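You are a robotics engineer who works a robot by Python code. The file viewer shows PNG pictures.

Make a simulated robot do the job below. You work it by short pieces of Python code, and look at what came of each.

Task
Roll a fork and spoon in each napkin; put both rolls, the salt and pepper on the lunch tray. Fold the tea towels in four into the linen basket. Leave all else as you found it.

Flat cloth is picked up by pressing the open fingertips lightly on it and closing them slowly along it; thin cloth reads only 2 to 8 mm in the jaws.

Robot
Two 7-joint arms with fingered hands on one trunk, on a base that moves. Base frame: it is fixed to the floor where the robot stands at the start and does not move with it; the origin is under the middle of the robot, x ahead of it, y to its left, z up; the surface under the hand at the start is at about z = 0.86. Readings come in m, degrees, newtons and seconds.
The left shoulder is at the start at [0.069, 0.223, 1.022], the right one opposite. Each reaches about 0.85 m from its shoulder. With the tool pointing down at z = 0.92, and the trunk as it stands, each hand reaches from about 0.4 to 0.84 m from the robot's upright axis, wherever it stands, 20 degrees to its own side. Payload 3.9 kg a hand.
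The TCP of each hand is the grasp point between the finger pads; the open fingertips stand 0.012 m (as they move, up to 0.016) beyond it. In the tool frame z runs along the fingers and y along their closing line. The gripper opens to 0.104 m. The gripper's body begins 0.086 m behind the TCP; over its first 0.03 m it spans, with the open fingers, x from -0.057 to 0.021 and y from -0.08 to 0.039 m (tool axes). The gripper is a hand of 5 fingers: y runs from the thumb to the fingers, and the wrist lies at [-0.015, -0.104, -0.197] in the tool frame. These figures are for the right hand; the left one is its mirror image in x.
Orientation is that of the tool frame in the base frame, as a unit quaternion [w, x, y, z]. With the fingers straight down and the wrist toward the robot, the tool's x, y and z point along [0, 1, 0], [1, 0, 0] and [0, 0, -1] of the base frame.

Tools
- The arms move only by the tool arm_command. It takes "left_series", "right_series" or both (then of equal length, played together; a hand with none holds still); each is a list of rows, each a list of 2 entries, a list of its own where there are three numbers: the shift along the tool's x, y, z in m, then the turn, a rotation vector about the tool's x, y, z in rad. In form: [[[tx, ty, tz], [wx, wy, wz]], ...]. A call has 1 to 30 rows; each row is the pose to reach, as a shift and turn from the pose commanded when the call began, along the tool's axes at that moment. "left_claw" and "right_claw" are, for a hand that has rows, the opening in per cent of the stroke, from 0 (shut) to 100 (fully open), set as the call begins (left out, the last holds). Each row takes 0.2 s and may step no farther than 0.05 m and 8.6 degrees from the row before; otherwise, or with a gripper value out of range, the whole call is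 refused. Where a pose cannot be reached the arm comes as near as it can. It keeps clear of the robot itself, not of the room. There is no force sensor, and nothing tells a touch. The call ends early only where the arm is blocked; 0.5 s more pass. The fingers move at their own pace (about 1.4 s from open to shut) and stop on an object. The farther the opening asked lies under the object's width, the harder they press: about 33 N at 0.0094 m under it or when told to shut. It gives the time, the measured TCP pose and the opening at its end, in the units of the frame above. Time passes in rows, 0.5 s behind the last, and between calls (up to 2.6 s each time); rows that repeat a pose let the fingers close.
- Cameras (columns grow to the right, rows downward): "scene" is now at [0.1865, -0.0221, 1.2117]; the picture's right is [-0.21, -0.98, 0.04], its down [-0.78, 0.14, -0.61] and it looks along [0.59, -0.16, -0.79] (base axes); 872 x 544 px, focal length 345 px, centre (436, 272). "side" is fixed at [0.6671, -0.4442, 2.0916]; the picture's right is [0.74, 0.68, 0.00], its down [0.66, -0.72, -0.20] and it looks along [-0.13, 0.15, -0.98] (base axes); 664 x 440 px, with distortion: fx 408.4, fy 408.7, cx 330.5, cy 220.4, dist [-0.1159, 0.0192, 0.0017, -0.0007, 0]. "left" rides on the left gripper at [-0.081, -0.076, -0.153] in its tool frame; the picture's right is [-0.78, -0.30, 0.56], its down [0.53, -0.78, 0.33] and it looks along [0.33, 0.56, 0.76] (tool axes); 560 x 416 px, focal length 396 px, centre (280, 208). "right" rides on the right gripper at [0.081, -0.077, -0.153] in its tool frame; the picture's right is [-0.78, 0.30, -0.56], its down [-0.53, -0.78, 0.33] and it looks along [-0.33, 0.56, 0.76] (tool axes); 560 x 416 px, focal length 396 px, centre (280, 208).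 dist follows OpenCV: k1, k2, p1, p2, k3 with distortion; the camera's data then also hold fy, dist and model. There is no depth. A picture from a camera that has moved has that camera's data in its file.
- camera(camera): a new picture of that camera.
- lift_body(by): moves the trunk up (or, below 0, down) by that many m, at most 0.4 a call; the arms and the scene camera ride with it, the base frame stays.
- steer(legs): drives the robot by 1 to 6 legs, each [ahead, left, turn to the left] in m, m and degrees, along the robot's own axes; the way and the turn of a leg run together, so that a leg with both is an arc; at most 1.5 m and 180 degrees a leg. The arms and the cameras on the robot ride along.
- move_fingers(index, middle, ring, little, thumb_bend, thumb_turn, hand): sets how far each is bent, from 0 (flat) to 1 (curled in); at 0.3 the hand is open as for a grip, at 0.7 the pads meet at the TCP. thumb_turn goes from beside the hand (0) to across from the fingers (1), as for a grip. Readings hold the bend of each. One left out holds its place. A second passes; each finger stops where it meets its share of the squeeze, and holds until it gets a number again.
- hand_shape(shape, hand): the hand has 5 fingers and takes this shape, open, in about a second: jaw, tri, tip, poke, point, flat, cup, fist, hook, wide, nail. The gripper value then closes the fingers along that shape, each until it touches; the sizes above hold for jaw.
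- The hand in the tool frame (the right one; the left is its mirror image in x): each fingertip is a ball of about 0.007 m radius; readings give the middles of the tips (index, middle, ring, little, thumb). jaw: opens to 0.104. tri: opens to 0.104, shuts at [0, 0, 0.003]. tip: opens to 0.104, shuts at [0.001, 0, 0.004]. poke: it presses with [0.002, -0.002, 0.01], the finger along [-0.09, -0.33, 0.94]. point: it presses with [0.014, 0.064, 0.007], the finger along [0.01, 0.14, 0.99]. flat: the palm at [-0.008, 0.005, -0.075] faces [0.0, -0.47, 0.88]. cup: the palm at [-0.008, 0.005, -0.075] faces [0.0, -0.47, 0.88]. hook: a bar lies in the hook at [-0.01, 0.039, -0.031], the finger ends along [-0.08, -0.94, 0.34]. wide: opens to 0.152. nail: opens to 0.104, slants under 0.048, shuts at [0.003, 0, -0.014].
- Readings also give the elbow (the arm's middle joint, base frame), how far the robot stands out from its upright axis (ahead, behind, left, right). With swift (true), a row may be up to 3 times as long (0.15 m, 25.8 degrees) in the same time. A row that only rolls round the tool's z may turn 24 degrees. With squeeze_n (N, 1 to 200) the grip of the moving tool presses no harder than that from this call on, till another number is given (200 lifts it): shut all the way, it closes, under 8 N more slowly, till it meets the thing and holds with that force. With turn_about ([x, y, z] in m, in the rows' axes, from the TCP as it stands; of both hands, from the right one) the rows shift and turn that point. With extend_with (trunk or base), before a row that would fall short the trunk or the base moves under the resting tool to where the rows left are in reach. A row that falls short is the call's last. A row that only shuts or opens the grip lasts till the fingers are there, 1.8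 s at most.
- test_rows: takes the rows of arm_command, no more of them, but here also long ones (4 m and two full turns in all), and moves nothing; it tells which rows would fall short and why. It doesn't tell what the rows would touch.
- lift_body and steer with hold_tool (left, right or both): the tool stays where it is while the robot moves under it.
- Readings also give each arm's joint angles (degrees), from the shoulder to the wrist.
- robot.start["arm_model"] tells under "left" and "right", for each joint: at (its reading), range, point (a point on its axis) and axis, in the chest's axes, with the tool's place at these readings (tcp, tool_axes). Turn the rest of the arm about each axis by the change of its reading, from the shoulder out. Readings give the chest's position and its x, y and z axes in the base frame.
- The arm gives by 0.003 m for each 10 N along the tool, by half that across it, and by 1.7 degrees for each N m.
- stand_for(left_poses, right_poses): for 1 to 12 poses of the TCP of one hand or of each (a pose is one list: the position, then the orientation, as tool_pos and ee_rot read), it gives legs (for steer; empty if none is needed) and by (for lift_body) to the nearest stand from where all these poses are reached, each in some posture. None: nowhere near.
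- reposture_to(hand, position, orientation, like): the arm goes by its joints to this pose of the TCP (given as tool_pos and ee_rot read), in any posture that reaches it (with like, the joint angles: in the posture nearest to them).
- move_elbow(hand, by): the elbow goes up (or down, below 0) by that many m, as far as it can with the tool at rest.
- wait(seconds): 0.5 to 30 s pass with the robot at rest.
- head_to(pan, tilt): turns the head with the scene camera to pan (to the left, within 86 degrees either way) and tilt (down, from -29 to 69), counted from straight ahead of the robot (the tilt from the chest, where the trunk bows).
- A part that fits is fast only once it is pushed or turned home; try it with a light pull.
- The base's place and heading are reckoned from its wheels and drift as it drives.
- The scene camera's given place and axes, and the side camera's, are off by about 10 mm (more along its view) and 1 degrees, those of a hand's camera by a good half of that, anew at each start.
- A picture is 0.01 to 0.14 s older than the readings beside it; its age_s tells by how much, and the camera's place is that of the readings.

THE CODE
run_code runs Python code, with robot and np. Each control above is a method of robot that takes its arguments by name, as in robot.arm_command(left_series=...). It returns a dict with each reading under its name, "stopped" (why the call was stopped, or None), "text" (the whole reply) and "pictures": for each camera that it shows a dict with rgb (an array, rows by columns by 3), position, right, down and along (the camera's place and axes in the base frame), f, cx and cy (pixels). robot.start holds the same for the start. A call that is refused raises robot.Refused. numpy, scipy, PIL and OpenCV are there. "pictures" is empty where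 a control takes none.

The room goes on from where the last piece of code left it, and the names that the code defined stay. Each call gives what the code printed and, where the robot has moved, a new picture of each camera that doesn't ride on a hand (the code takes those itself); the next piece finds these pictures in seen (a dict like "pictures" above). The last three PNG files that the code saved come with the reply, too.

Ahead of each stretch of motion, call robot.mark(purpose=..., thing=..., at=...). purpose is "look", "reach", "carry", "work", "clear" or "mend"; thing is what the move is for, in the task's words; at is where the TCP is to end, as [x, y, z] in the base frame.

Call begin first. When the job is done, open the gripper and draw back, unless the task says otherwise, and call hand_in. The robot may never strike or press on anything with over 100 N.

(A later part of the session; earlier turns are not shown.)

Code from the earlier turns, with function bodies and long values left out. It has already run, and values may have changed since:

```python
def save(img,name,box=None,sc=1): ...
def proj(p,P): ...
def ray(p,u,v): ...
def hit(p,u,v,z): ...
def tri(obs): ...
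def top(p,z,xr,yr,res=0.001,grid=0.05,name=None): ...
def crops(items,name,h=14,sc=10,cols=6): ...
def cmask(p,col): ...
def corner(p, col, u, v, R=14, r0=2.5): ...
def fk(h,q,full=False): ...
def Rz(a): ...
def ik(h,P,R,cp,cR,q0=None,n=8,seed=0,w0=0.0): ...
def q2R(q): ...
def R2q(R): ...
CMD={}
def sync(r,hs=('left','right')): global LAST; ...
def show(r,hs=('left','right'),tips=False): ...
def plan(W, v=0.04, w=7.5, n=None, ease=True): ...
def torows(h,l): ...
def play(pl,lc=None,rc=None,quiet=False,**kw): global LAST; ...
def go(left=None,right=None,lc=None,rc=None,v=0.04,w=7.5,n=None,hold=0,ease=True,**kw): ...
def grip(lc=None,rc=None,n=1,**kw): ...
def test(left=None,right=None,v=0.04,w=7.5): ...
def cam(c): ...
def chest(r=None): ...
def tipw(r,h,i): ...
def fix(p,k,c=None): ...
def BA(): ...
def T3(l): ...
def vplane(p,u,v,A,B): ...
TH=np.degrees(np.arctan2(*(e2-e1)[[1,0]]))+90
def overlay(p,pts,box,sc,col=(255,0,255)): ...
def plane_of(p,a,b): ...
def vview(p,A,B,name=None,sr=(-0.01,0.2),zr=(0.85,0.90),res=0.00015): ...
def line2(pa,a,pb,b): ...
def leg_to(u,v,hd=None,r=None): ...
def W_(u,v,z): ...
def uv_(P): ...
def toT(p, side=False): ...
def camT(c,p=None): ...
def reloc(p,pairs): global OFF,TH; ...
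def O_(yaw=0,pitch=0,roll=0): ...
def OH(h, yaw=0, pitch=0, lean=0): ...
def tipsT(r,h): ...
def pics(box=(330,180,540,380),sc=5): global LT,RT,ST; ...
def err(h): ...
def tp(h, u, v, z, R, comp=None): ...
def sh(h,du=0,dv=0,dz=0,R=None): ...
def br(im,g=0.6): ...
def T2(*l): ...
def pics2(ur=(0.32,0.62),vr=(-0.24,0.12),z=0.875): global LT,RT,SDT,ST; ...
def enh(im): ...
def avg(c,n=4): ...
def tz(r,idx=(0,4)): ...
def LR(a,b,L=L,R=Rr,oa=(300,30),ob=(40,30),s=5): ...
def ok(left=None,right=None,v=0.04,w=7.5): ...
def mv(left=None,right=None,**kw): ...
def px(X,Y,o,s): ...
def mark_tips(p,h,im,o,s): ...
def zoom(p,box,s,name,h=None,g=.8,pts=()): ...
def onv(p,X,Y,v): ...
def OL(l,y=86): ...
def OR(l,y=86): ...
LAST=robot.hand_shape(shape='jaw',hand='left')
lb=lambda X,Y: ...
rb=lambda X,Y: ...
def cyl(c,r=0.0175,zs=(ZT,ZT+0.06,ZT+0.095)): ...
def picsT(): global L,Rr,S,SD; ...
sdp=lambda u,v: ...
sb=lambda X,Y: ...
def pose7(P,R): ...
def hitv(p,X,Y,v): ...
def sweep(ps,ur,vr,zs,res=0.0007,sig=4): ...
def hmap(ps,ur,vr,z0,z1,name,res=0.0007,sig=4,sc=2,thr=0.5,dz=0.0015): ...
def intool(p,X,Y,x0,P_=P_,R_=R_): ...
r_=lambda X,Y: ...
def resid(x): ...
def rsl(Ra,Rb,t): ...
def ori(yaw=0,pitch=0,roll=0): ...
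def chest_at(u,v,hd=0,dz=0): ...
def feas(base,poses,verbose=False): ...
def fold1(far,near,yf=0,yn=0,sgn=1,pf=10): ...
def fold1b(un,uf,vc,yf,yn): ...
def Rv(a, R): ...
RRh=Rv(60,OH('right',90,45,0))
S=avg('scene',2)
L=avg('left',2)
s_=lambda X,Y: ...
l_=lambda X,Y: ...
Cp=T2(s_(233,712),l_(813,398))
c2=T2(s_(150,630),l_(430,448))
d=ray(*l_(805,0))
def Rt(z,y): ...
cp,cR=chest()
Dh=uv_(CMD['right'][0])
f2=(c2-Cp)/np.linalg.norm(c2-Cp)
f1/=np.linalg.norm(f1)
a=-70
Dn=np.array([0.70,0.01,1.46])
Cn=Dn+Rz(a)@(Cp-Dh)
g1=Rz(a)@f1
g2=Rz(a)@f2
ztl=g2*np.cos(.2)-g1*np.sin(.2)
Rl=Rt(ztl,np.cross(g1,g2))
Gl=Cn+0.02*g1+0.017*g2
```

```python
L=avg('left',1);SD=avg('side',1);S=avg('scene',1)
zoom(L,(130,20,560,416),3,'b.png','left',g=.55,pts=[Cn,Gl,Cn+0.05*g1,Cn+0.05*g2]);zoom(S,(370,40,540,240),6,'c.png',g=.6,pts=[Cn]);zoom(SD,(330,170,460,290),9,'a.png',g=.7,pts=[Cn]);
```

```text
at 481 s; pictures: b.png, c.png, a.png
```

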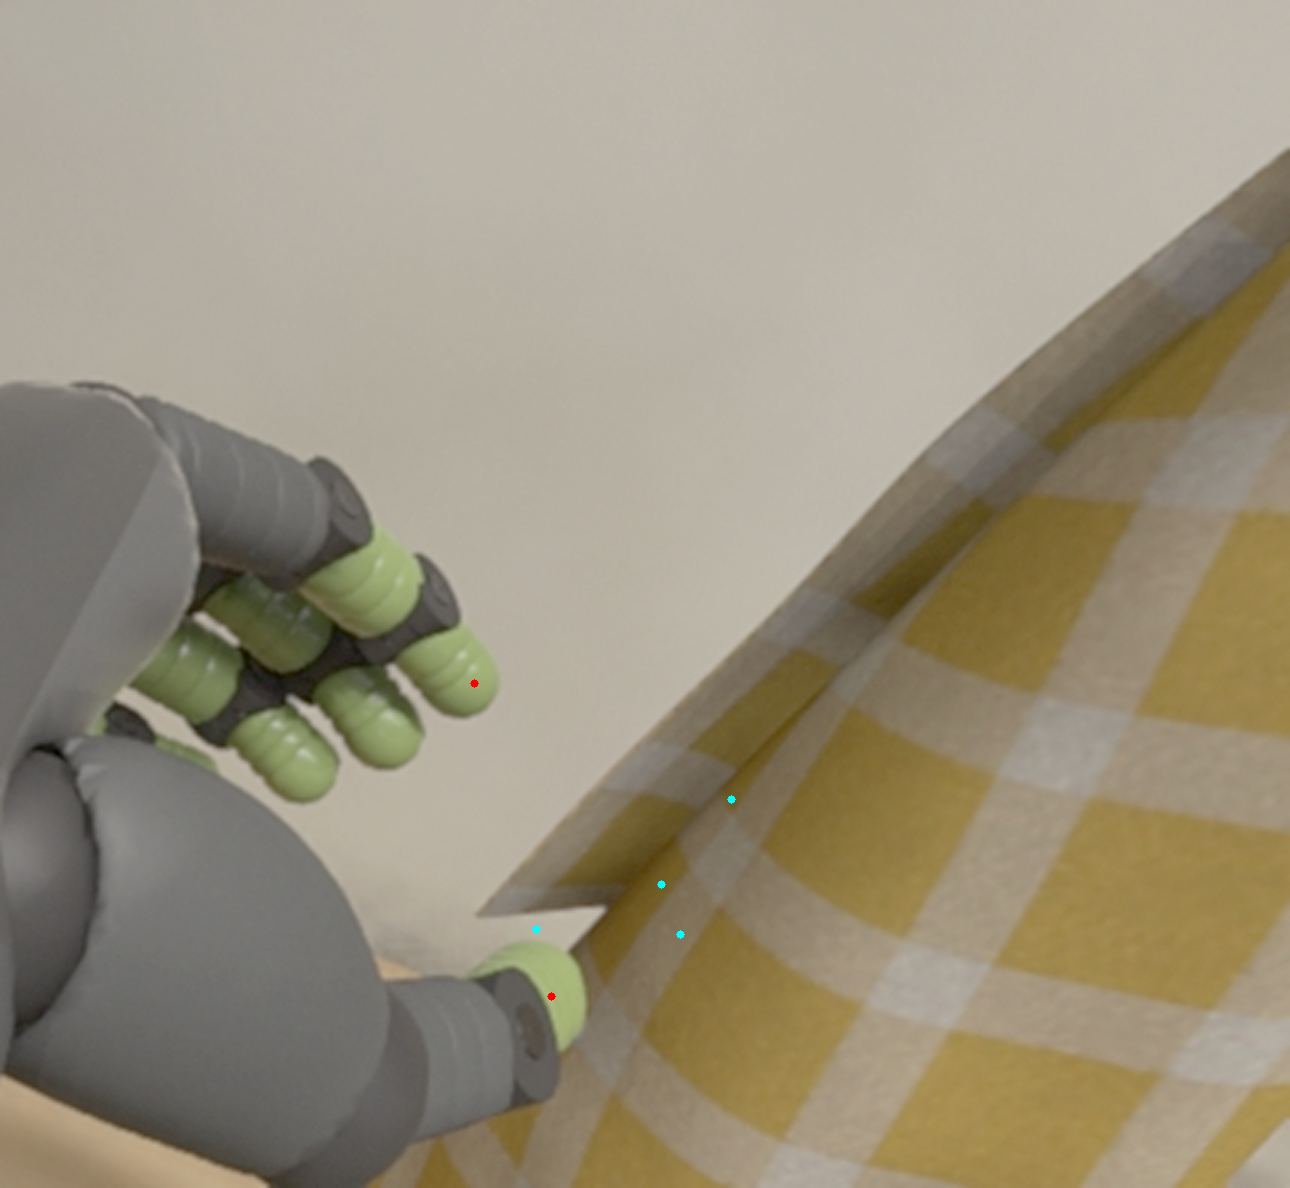

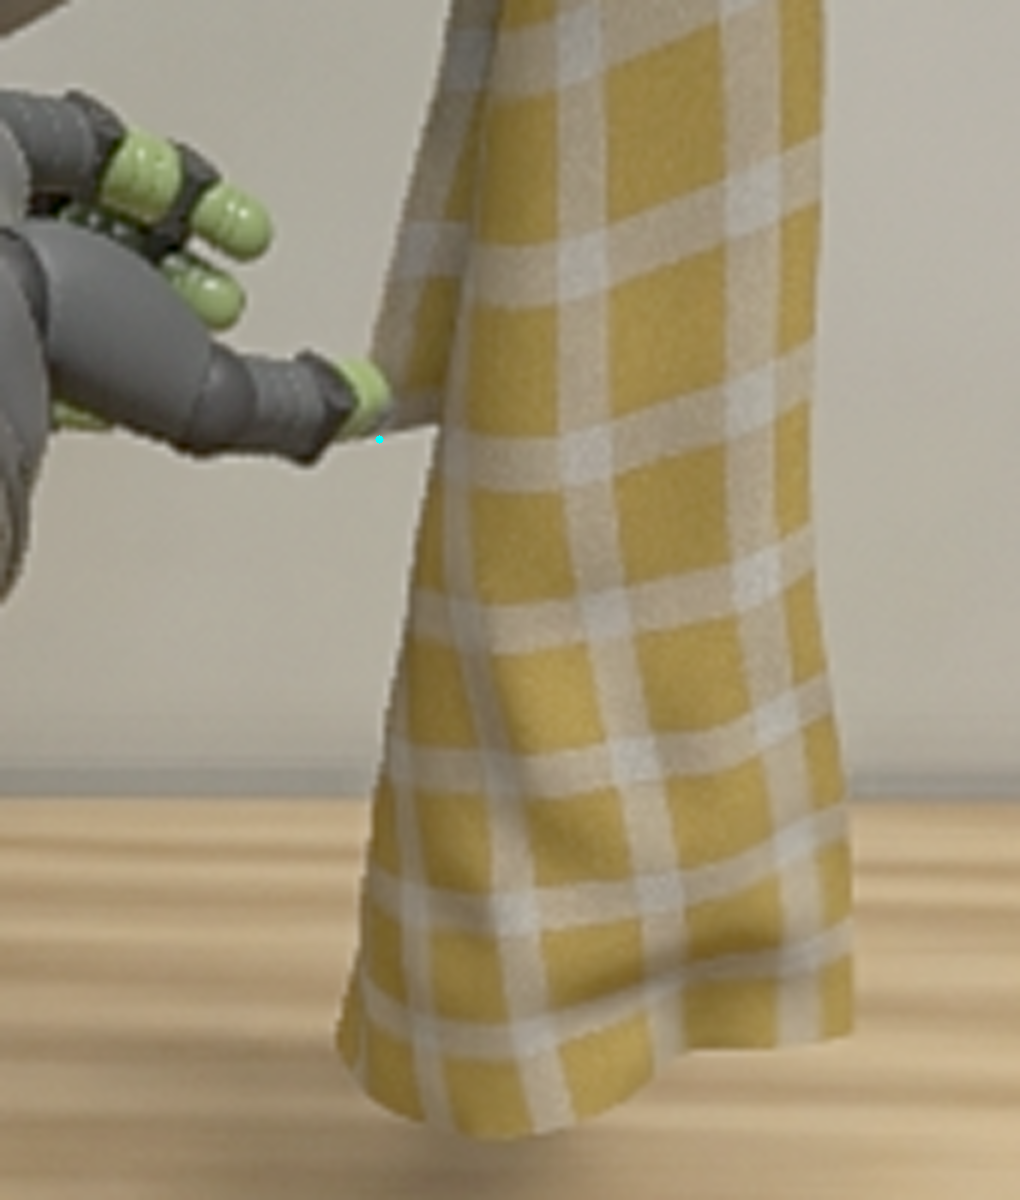

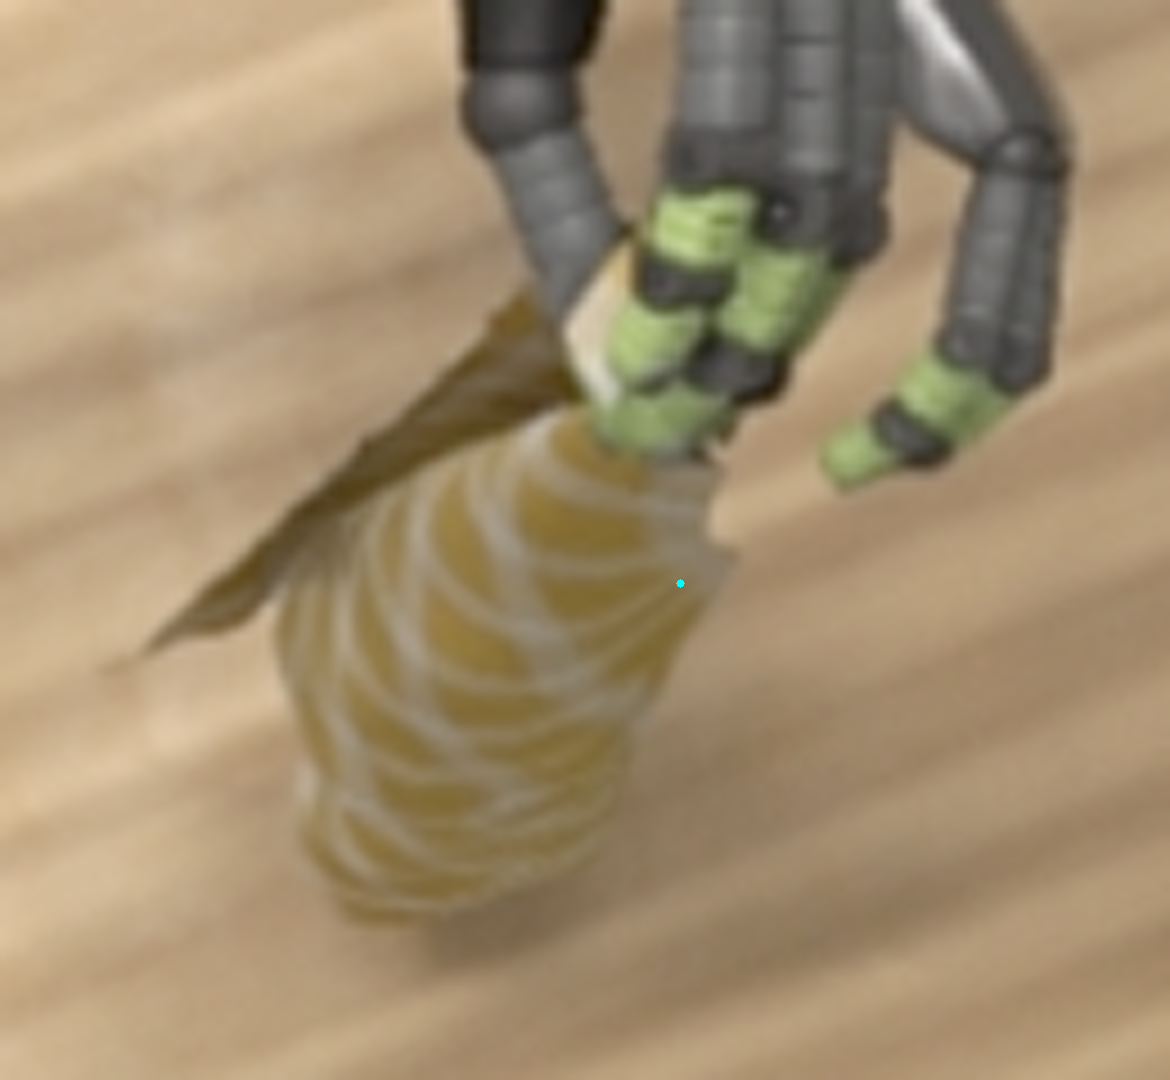

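```python
C1=T2((L,*px(478,915,(130,20),3)),(SD,*px(738,550,(330,170),9)),(S,*px(345,440,(370,40),6)))
L=avg('left',1);SD=avg('side',1);S=avg('scene',1)
zoom(L,(130,20,560,416),3,'b.png','left',g=.55,pts=[C1]);zoom(S,(370,40,540,240),6,'c.png',g=.6,pts=[C1]);zoom(SD,(330,170,460,290),9,'a.png',g=.7,pts=[C1]);
```

```text
[0.7038 0.0812 1.169 ] [[0.4, -2.3], [-1.9, 0.5], [-2.7, -0.1]]
at 481 s; pictures: b.png, c.png, a.png
```

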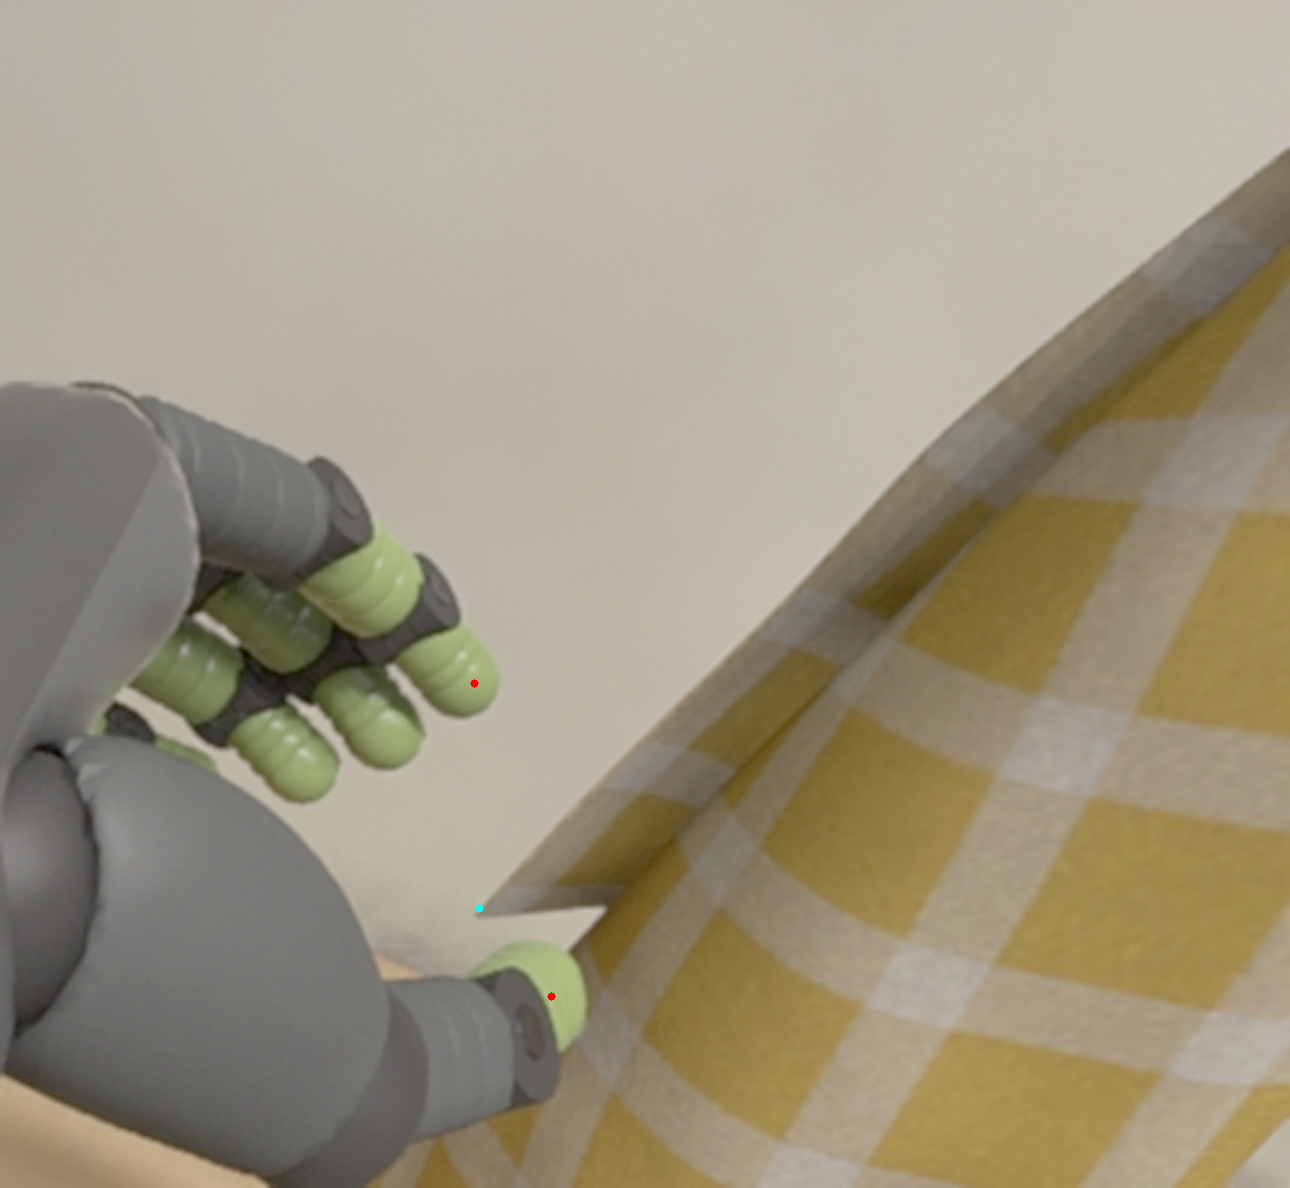

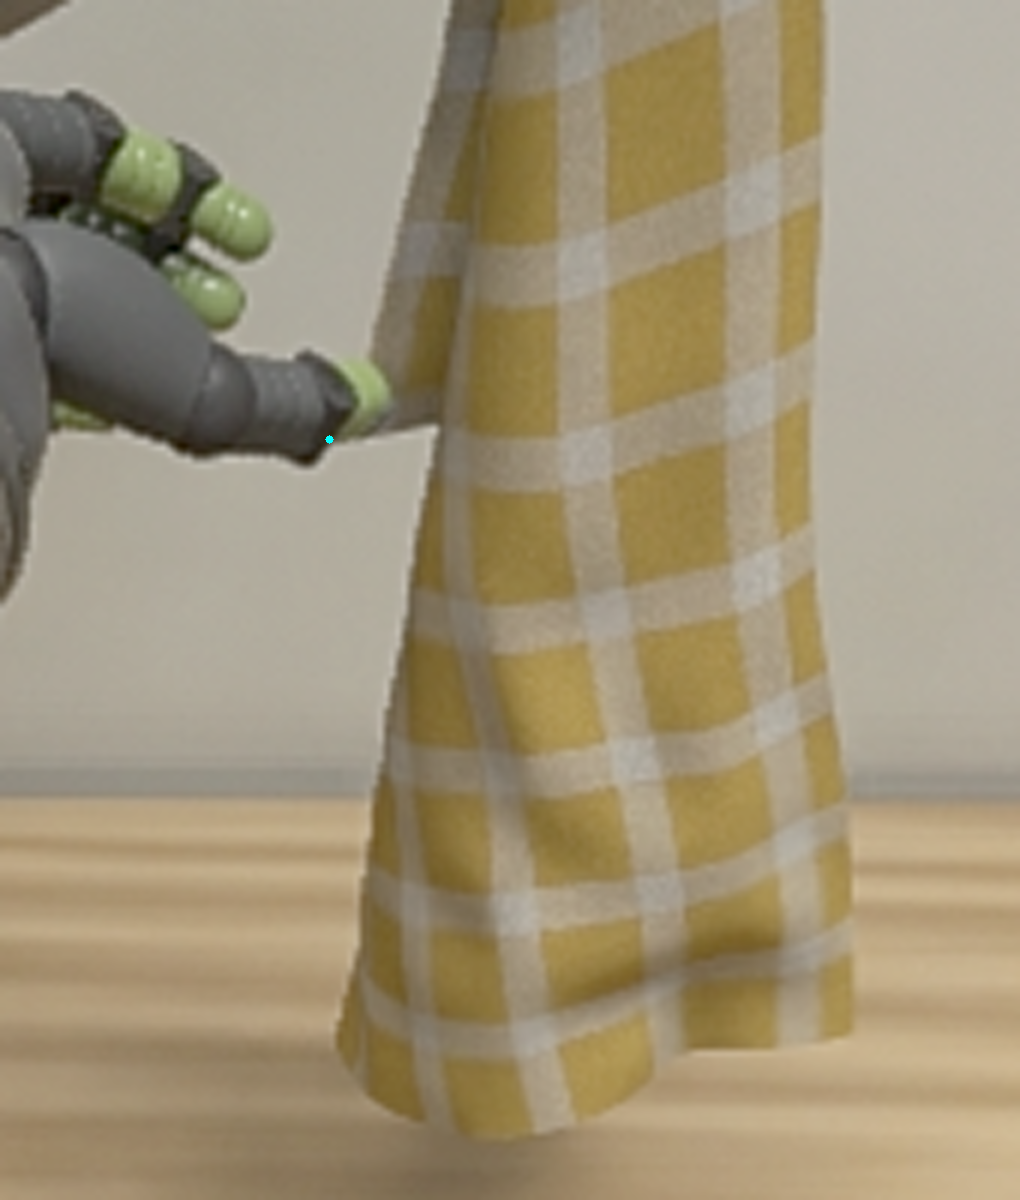

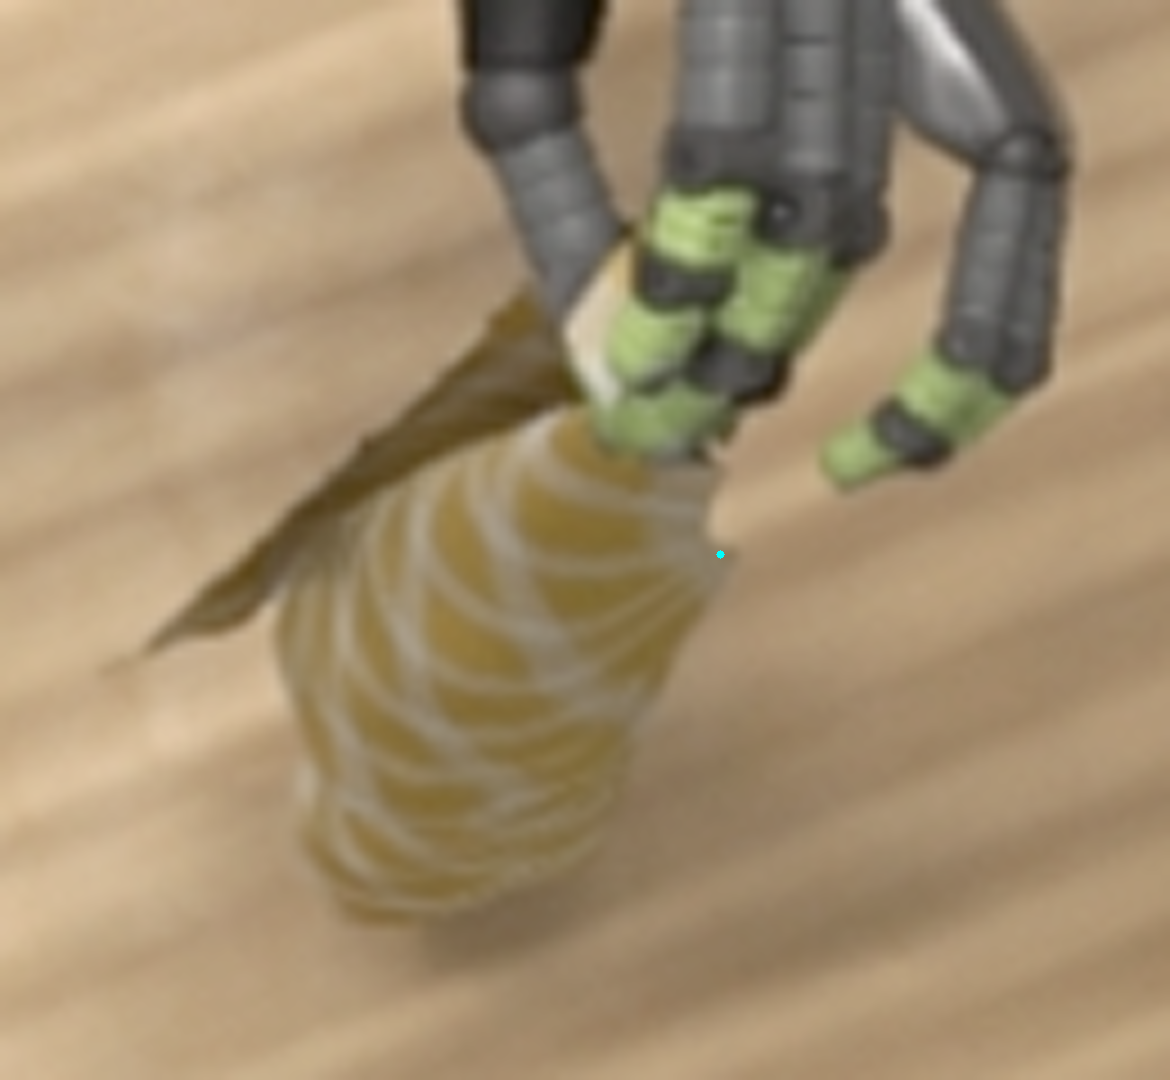

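```python
yl=np.cross(g1,g2);Gl=np.array([0.704,0.078,1.169])+0.020*g1+0.017*g2
r=mv([(W_(*(Gl-ztl*0.035+0.009*yl)),Rl),(W_(*(Gl+0.009*yl)),Rl)],None,v=0.014,quiet=True)
L=avg('left',1);SD=avg('side',1);S=avg('scene',1)
zoom(L,(130,20,560,416),3,'b.png','left',g=.55);zoom(S,(370,40,540,240),6,'c.png',g=.6);zoom(SD,(330,170,460,290),9,'a.png',g=.7);
```

```text
at 483 s; pictures: scene, side, b.png, c.png, a.png
```

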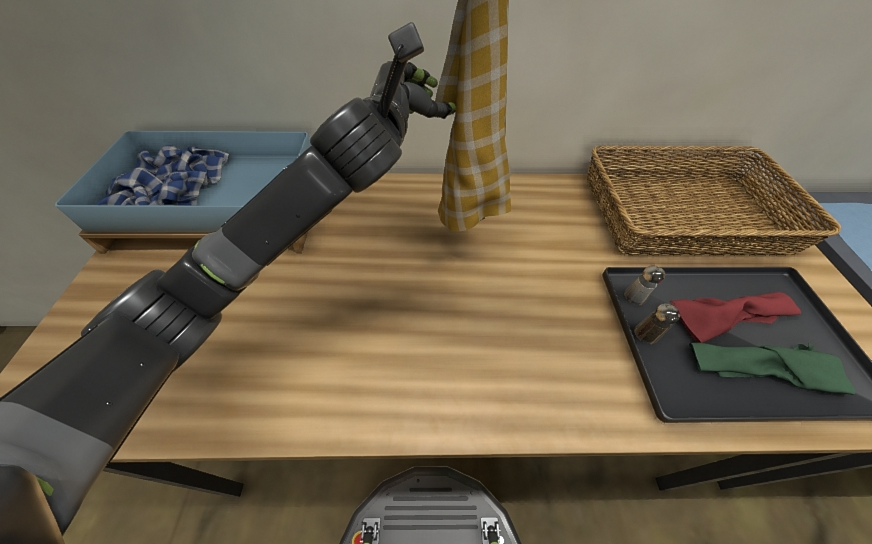

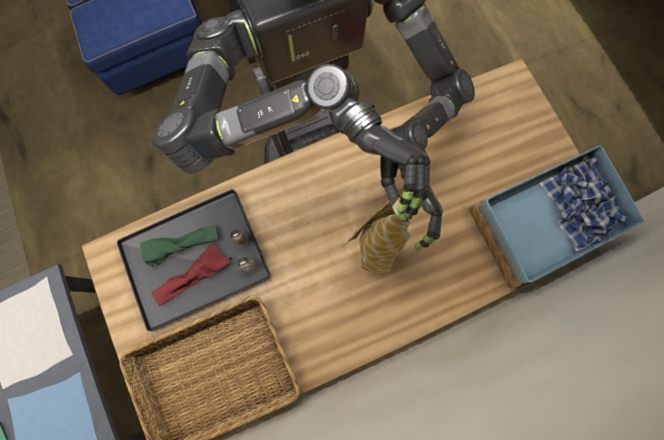

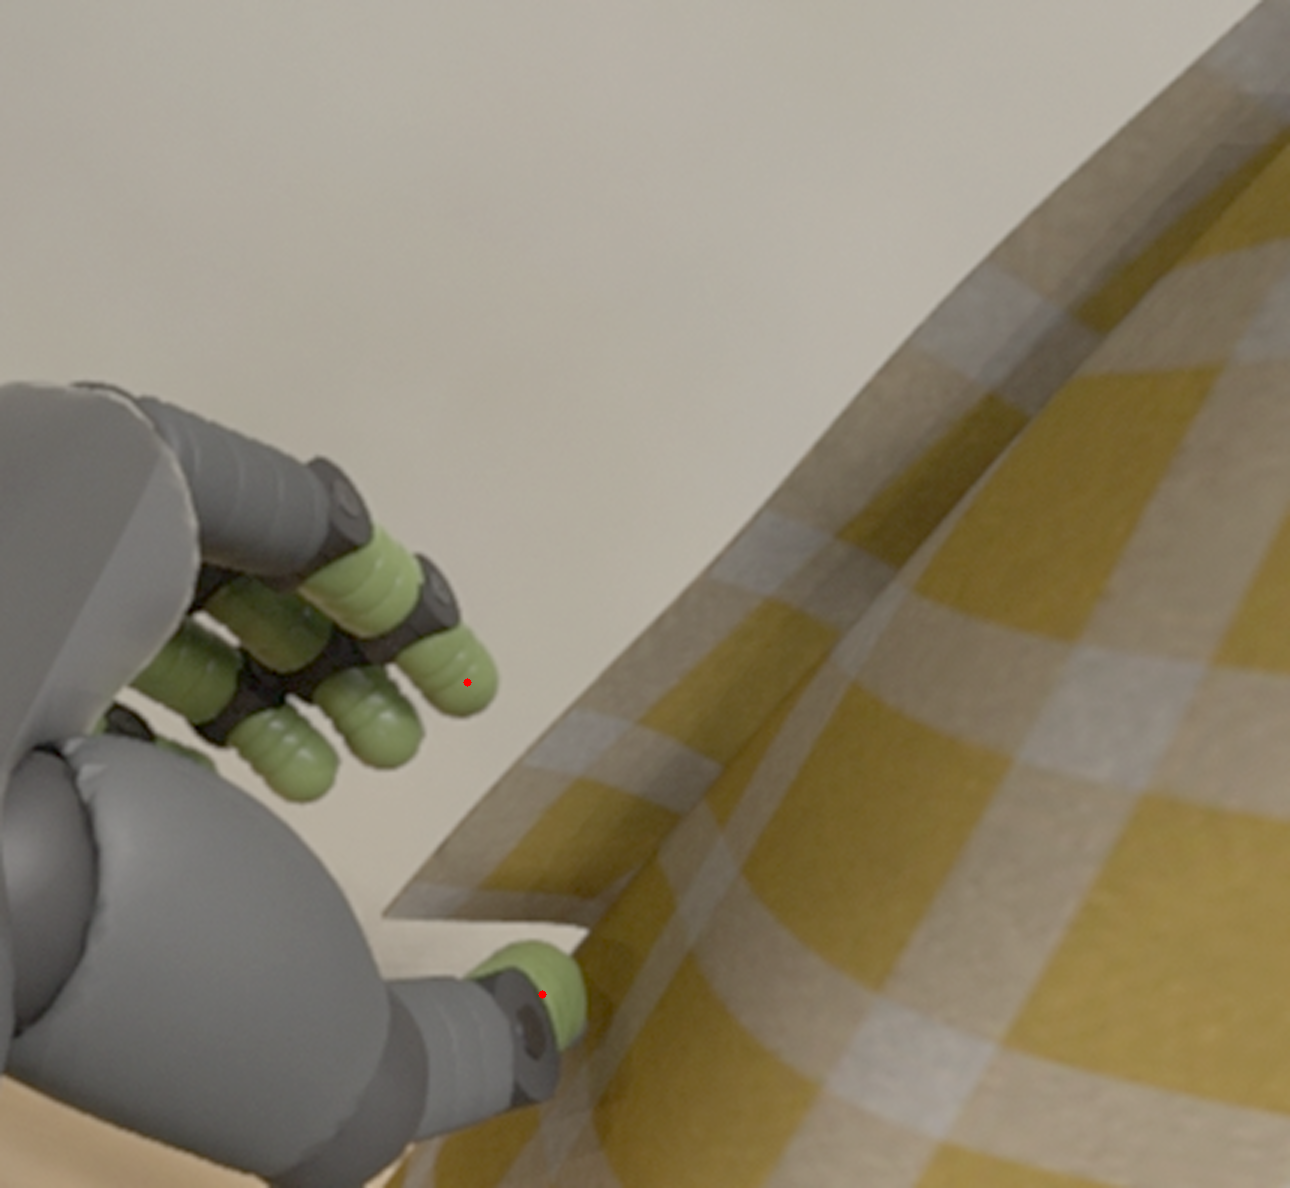

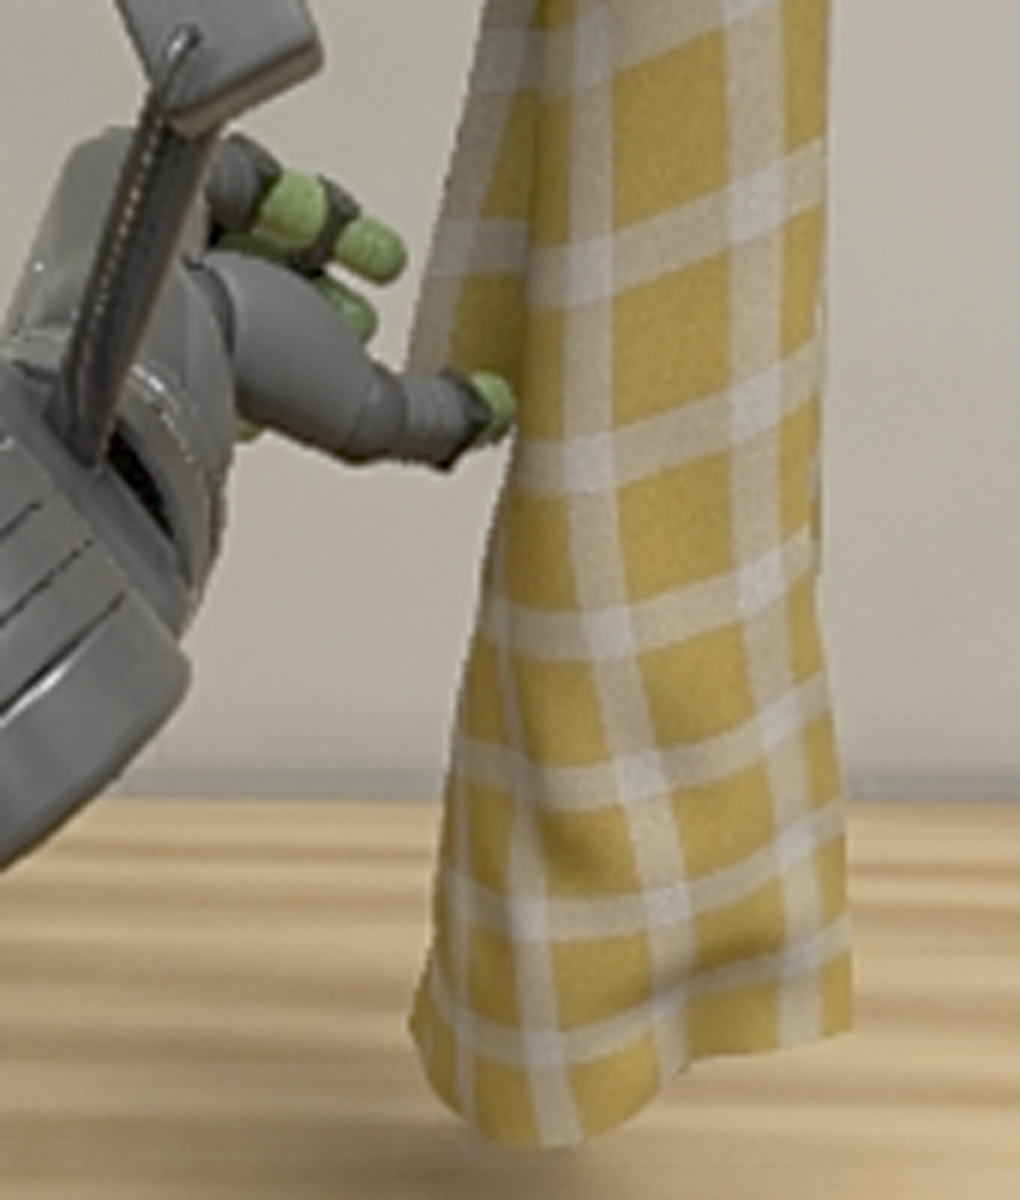

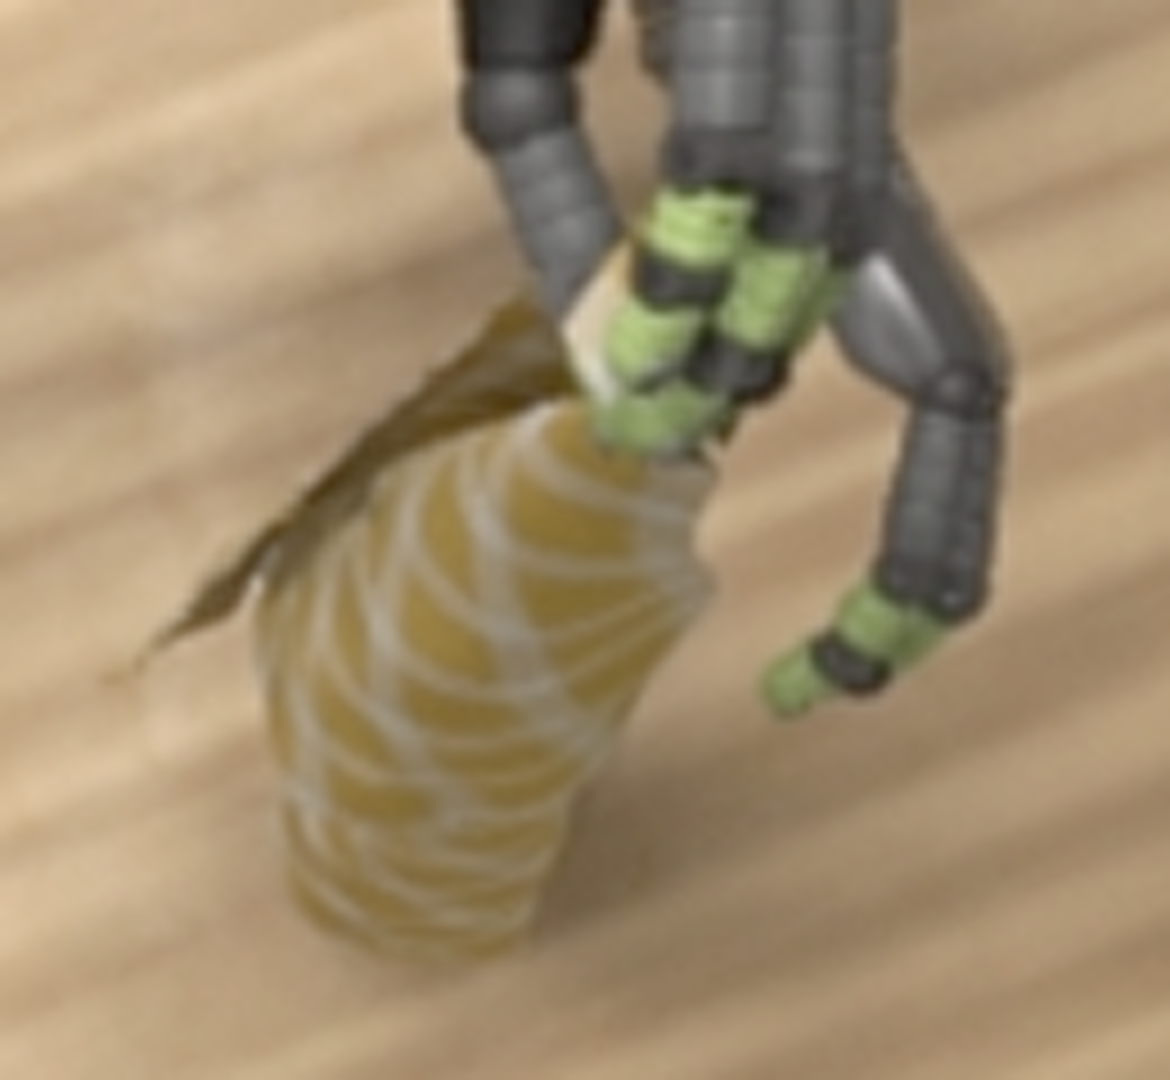

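```python
C2=T2((L,*px(385,915,(130,20),3)),(SD,*px(712,595,(330,170),9)))
Rl_=Rz(-TH)@q2R(LAST['left_ee_rot']);ct=Rl_.T@(C2-uv_(LAST['left_tool_pos']));print('corner in tool',ct.round(4))
dt=np.clip(ct-np.array([0.022,ct[1],-0.014]),-0.008,0.008);dt[1]=np.clip(ct[1],-0.006,0.006)*0.7;dw=Rl_@dt;print(dt)
r=play({'left':[sh('left',*(dw*t)) for t in(0.4,0.8,1,1)]},0,None,squeeze_n=20)
L=avg('left',1);SD=avg('side',1);S=avg('scene',1)
zoom(L,(130,20,560,416),3,'b.png',g=.55);zoom(S,(370,40,540,240),6,'c.png',g=.6);
```

```text
[0.7115 0.0721 1.17  ] [[-3.5, -3.8], [-1.1, 0.1]]
corner in tool [ 0.0178 -0.0045 -0.0052]
[-0.00415533 -0.00314359  0.008     ]
t 486.4 stopped None
  left pos [0.6837, -0.2315, 1.185] err mm [-0.2 -0.  -1.1] rot err 0.2 w 0.009 bend [0.66, 0.69, 0.68, 0.69, 0.65, 1.0] q [55.8, 16.9, -50.0, 103.0, 0.8, -65.2, 112.8] elb [0.5087, 0.1943, 1.0842]
at 487 s; pictures: scene, side, b.png, c.png
```

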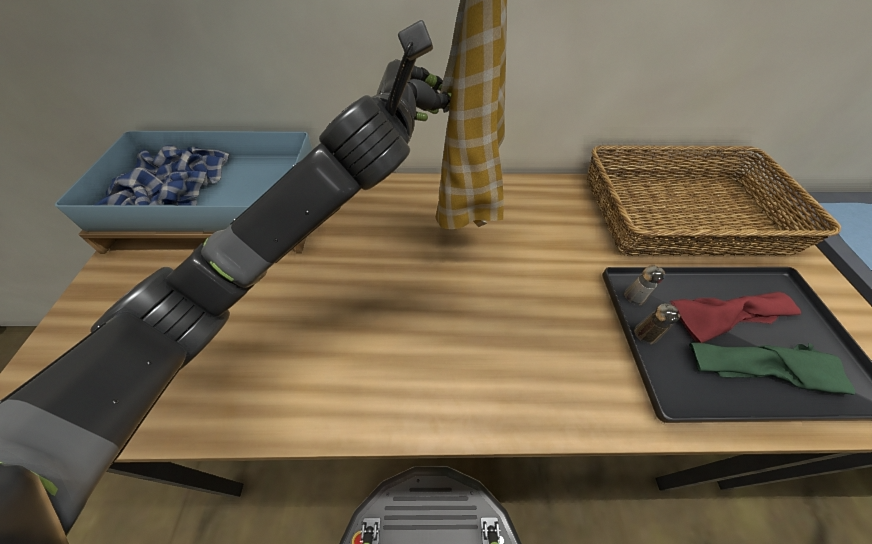

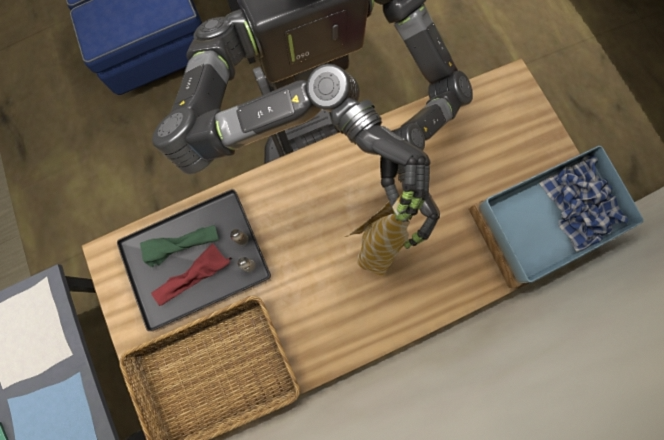

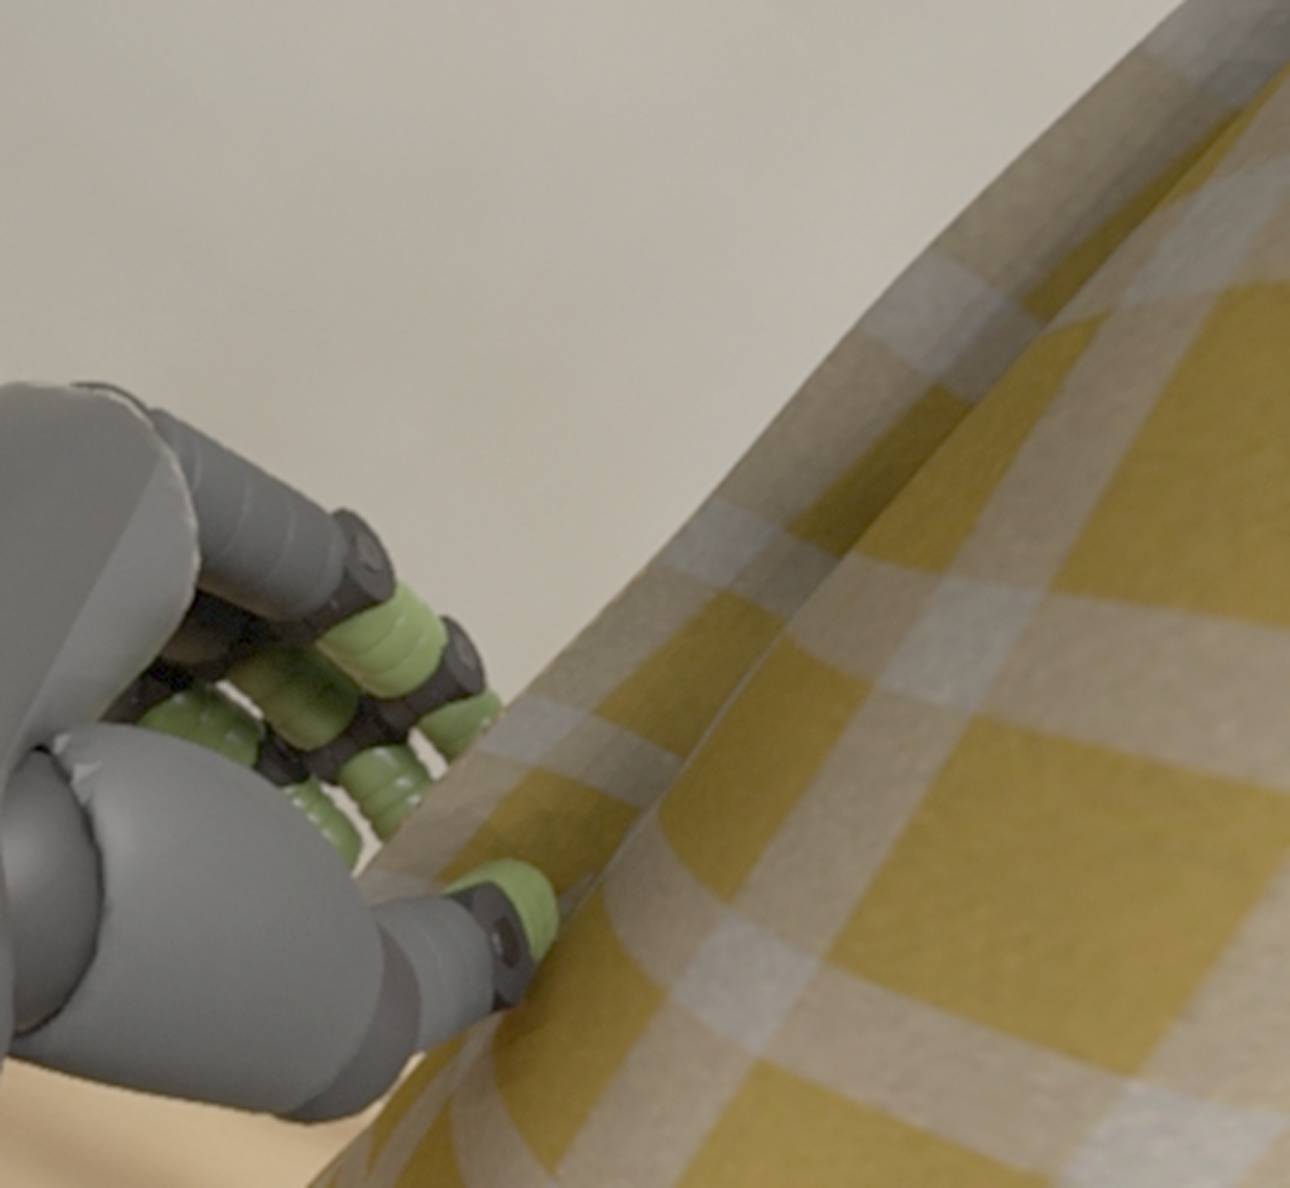

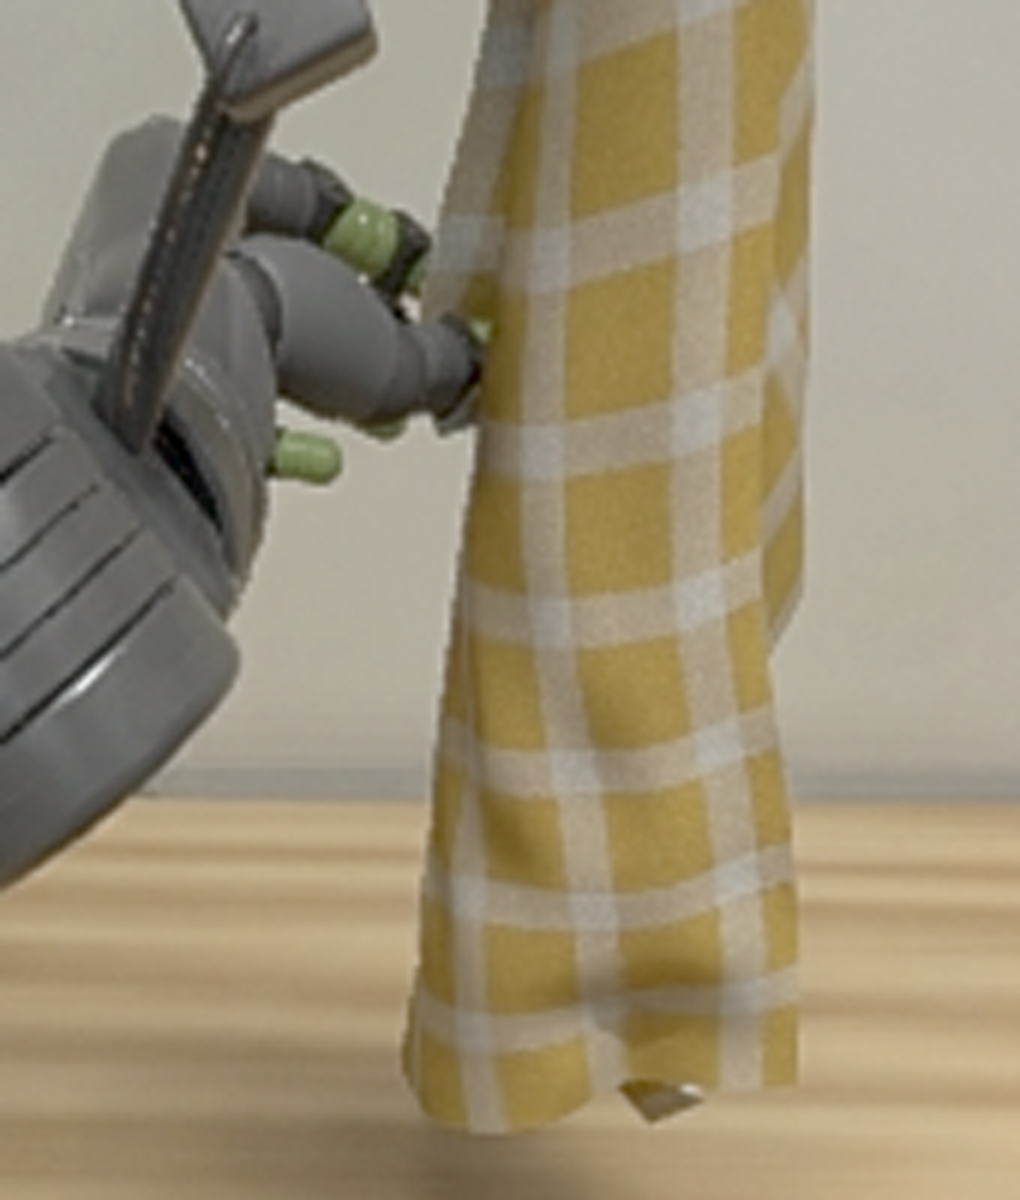

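```python
r=grip(0,None,n=1,squeeze_n=20);print(LAST['left_fingertips'])
L=avg('left',1);S=avg('scene',1)
zoom(L,(130,20,560,416),3,'b.png',g=.55);zoom(S,(370,40,540,240),6,'c.png',g=.6);
print(np.linalg.norm(np.array(LAST['left_tool_pos'])-LAST['right_tool_pos']))
```

```text
t 489.5 stopped None
  left pos [0.6837, -0.2314, 1.1851] err mm [-0.2  0.1 -1. ] rot err 0.2 w 0.0 bend [0.69, 0.72, 0.72, 0.72, 0.7, 1.0] q [55.8, 16.9, -50.0, 103.0, 0.8, -65.2, 112.8] elb [0.5087, 0.1943, 1.0842]
[[-0.0081, 0.0025, 0.004], [0.0118, -0.0014, 0.0042], [0.0264, 0.0, -0.0007], [0.0426, 0.002, -0.0118], [0.0, -0.0037, 0.0038]]
0.2785573729054753
at 490 s; pictures: scene, side, b.png, c.png
```

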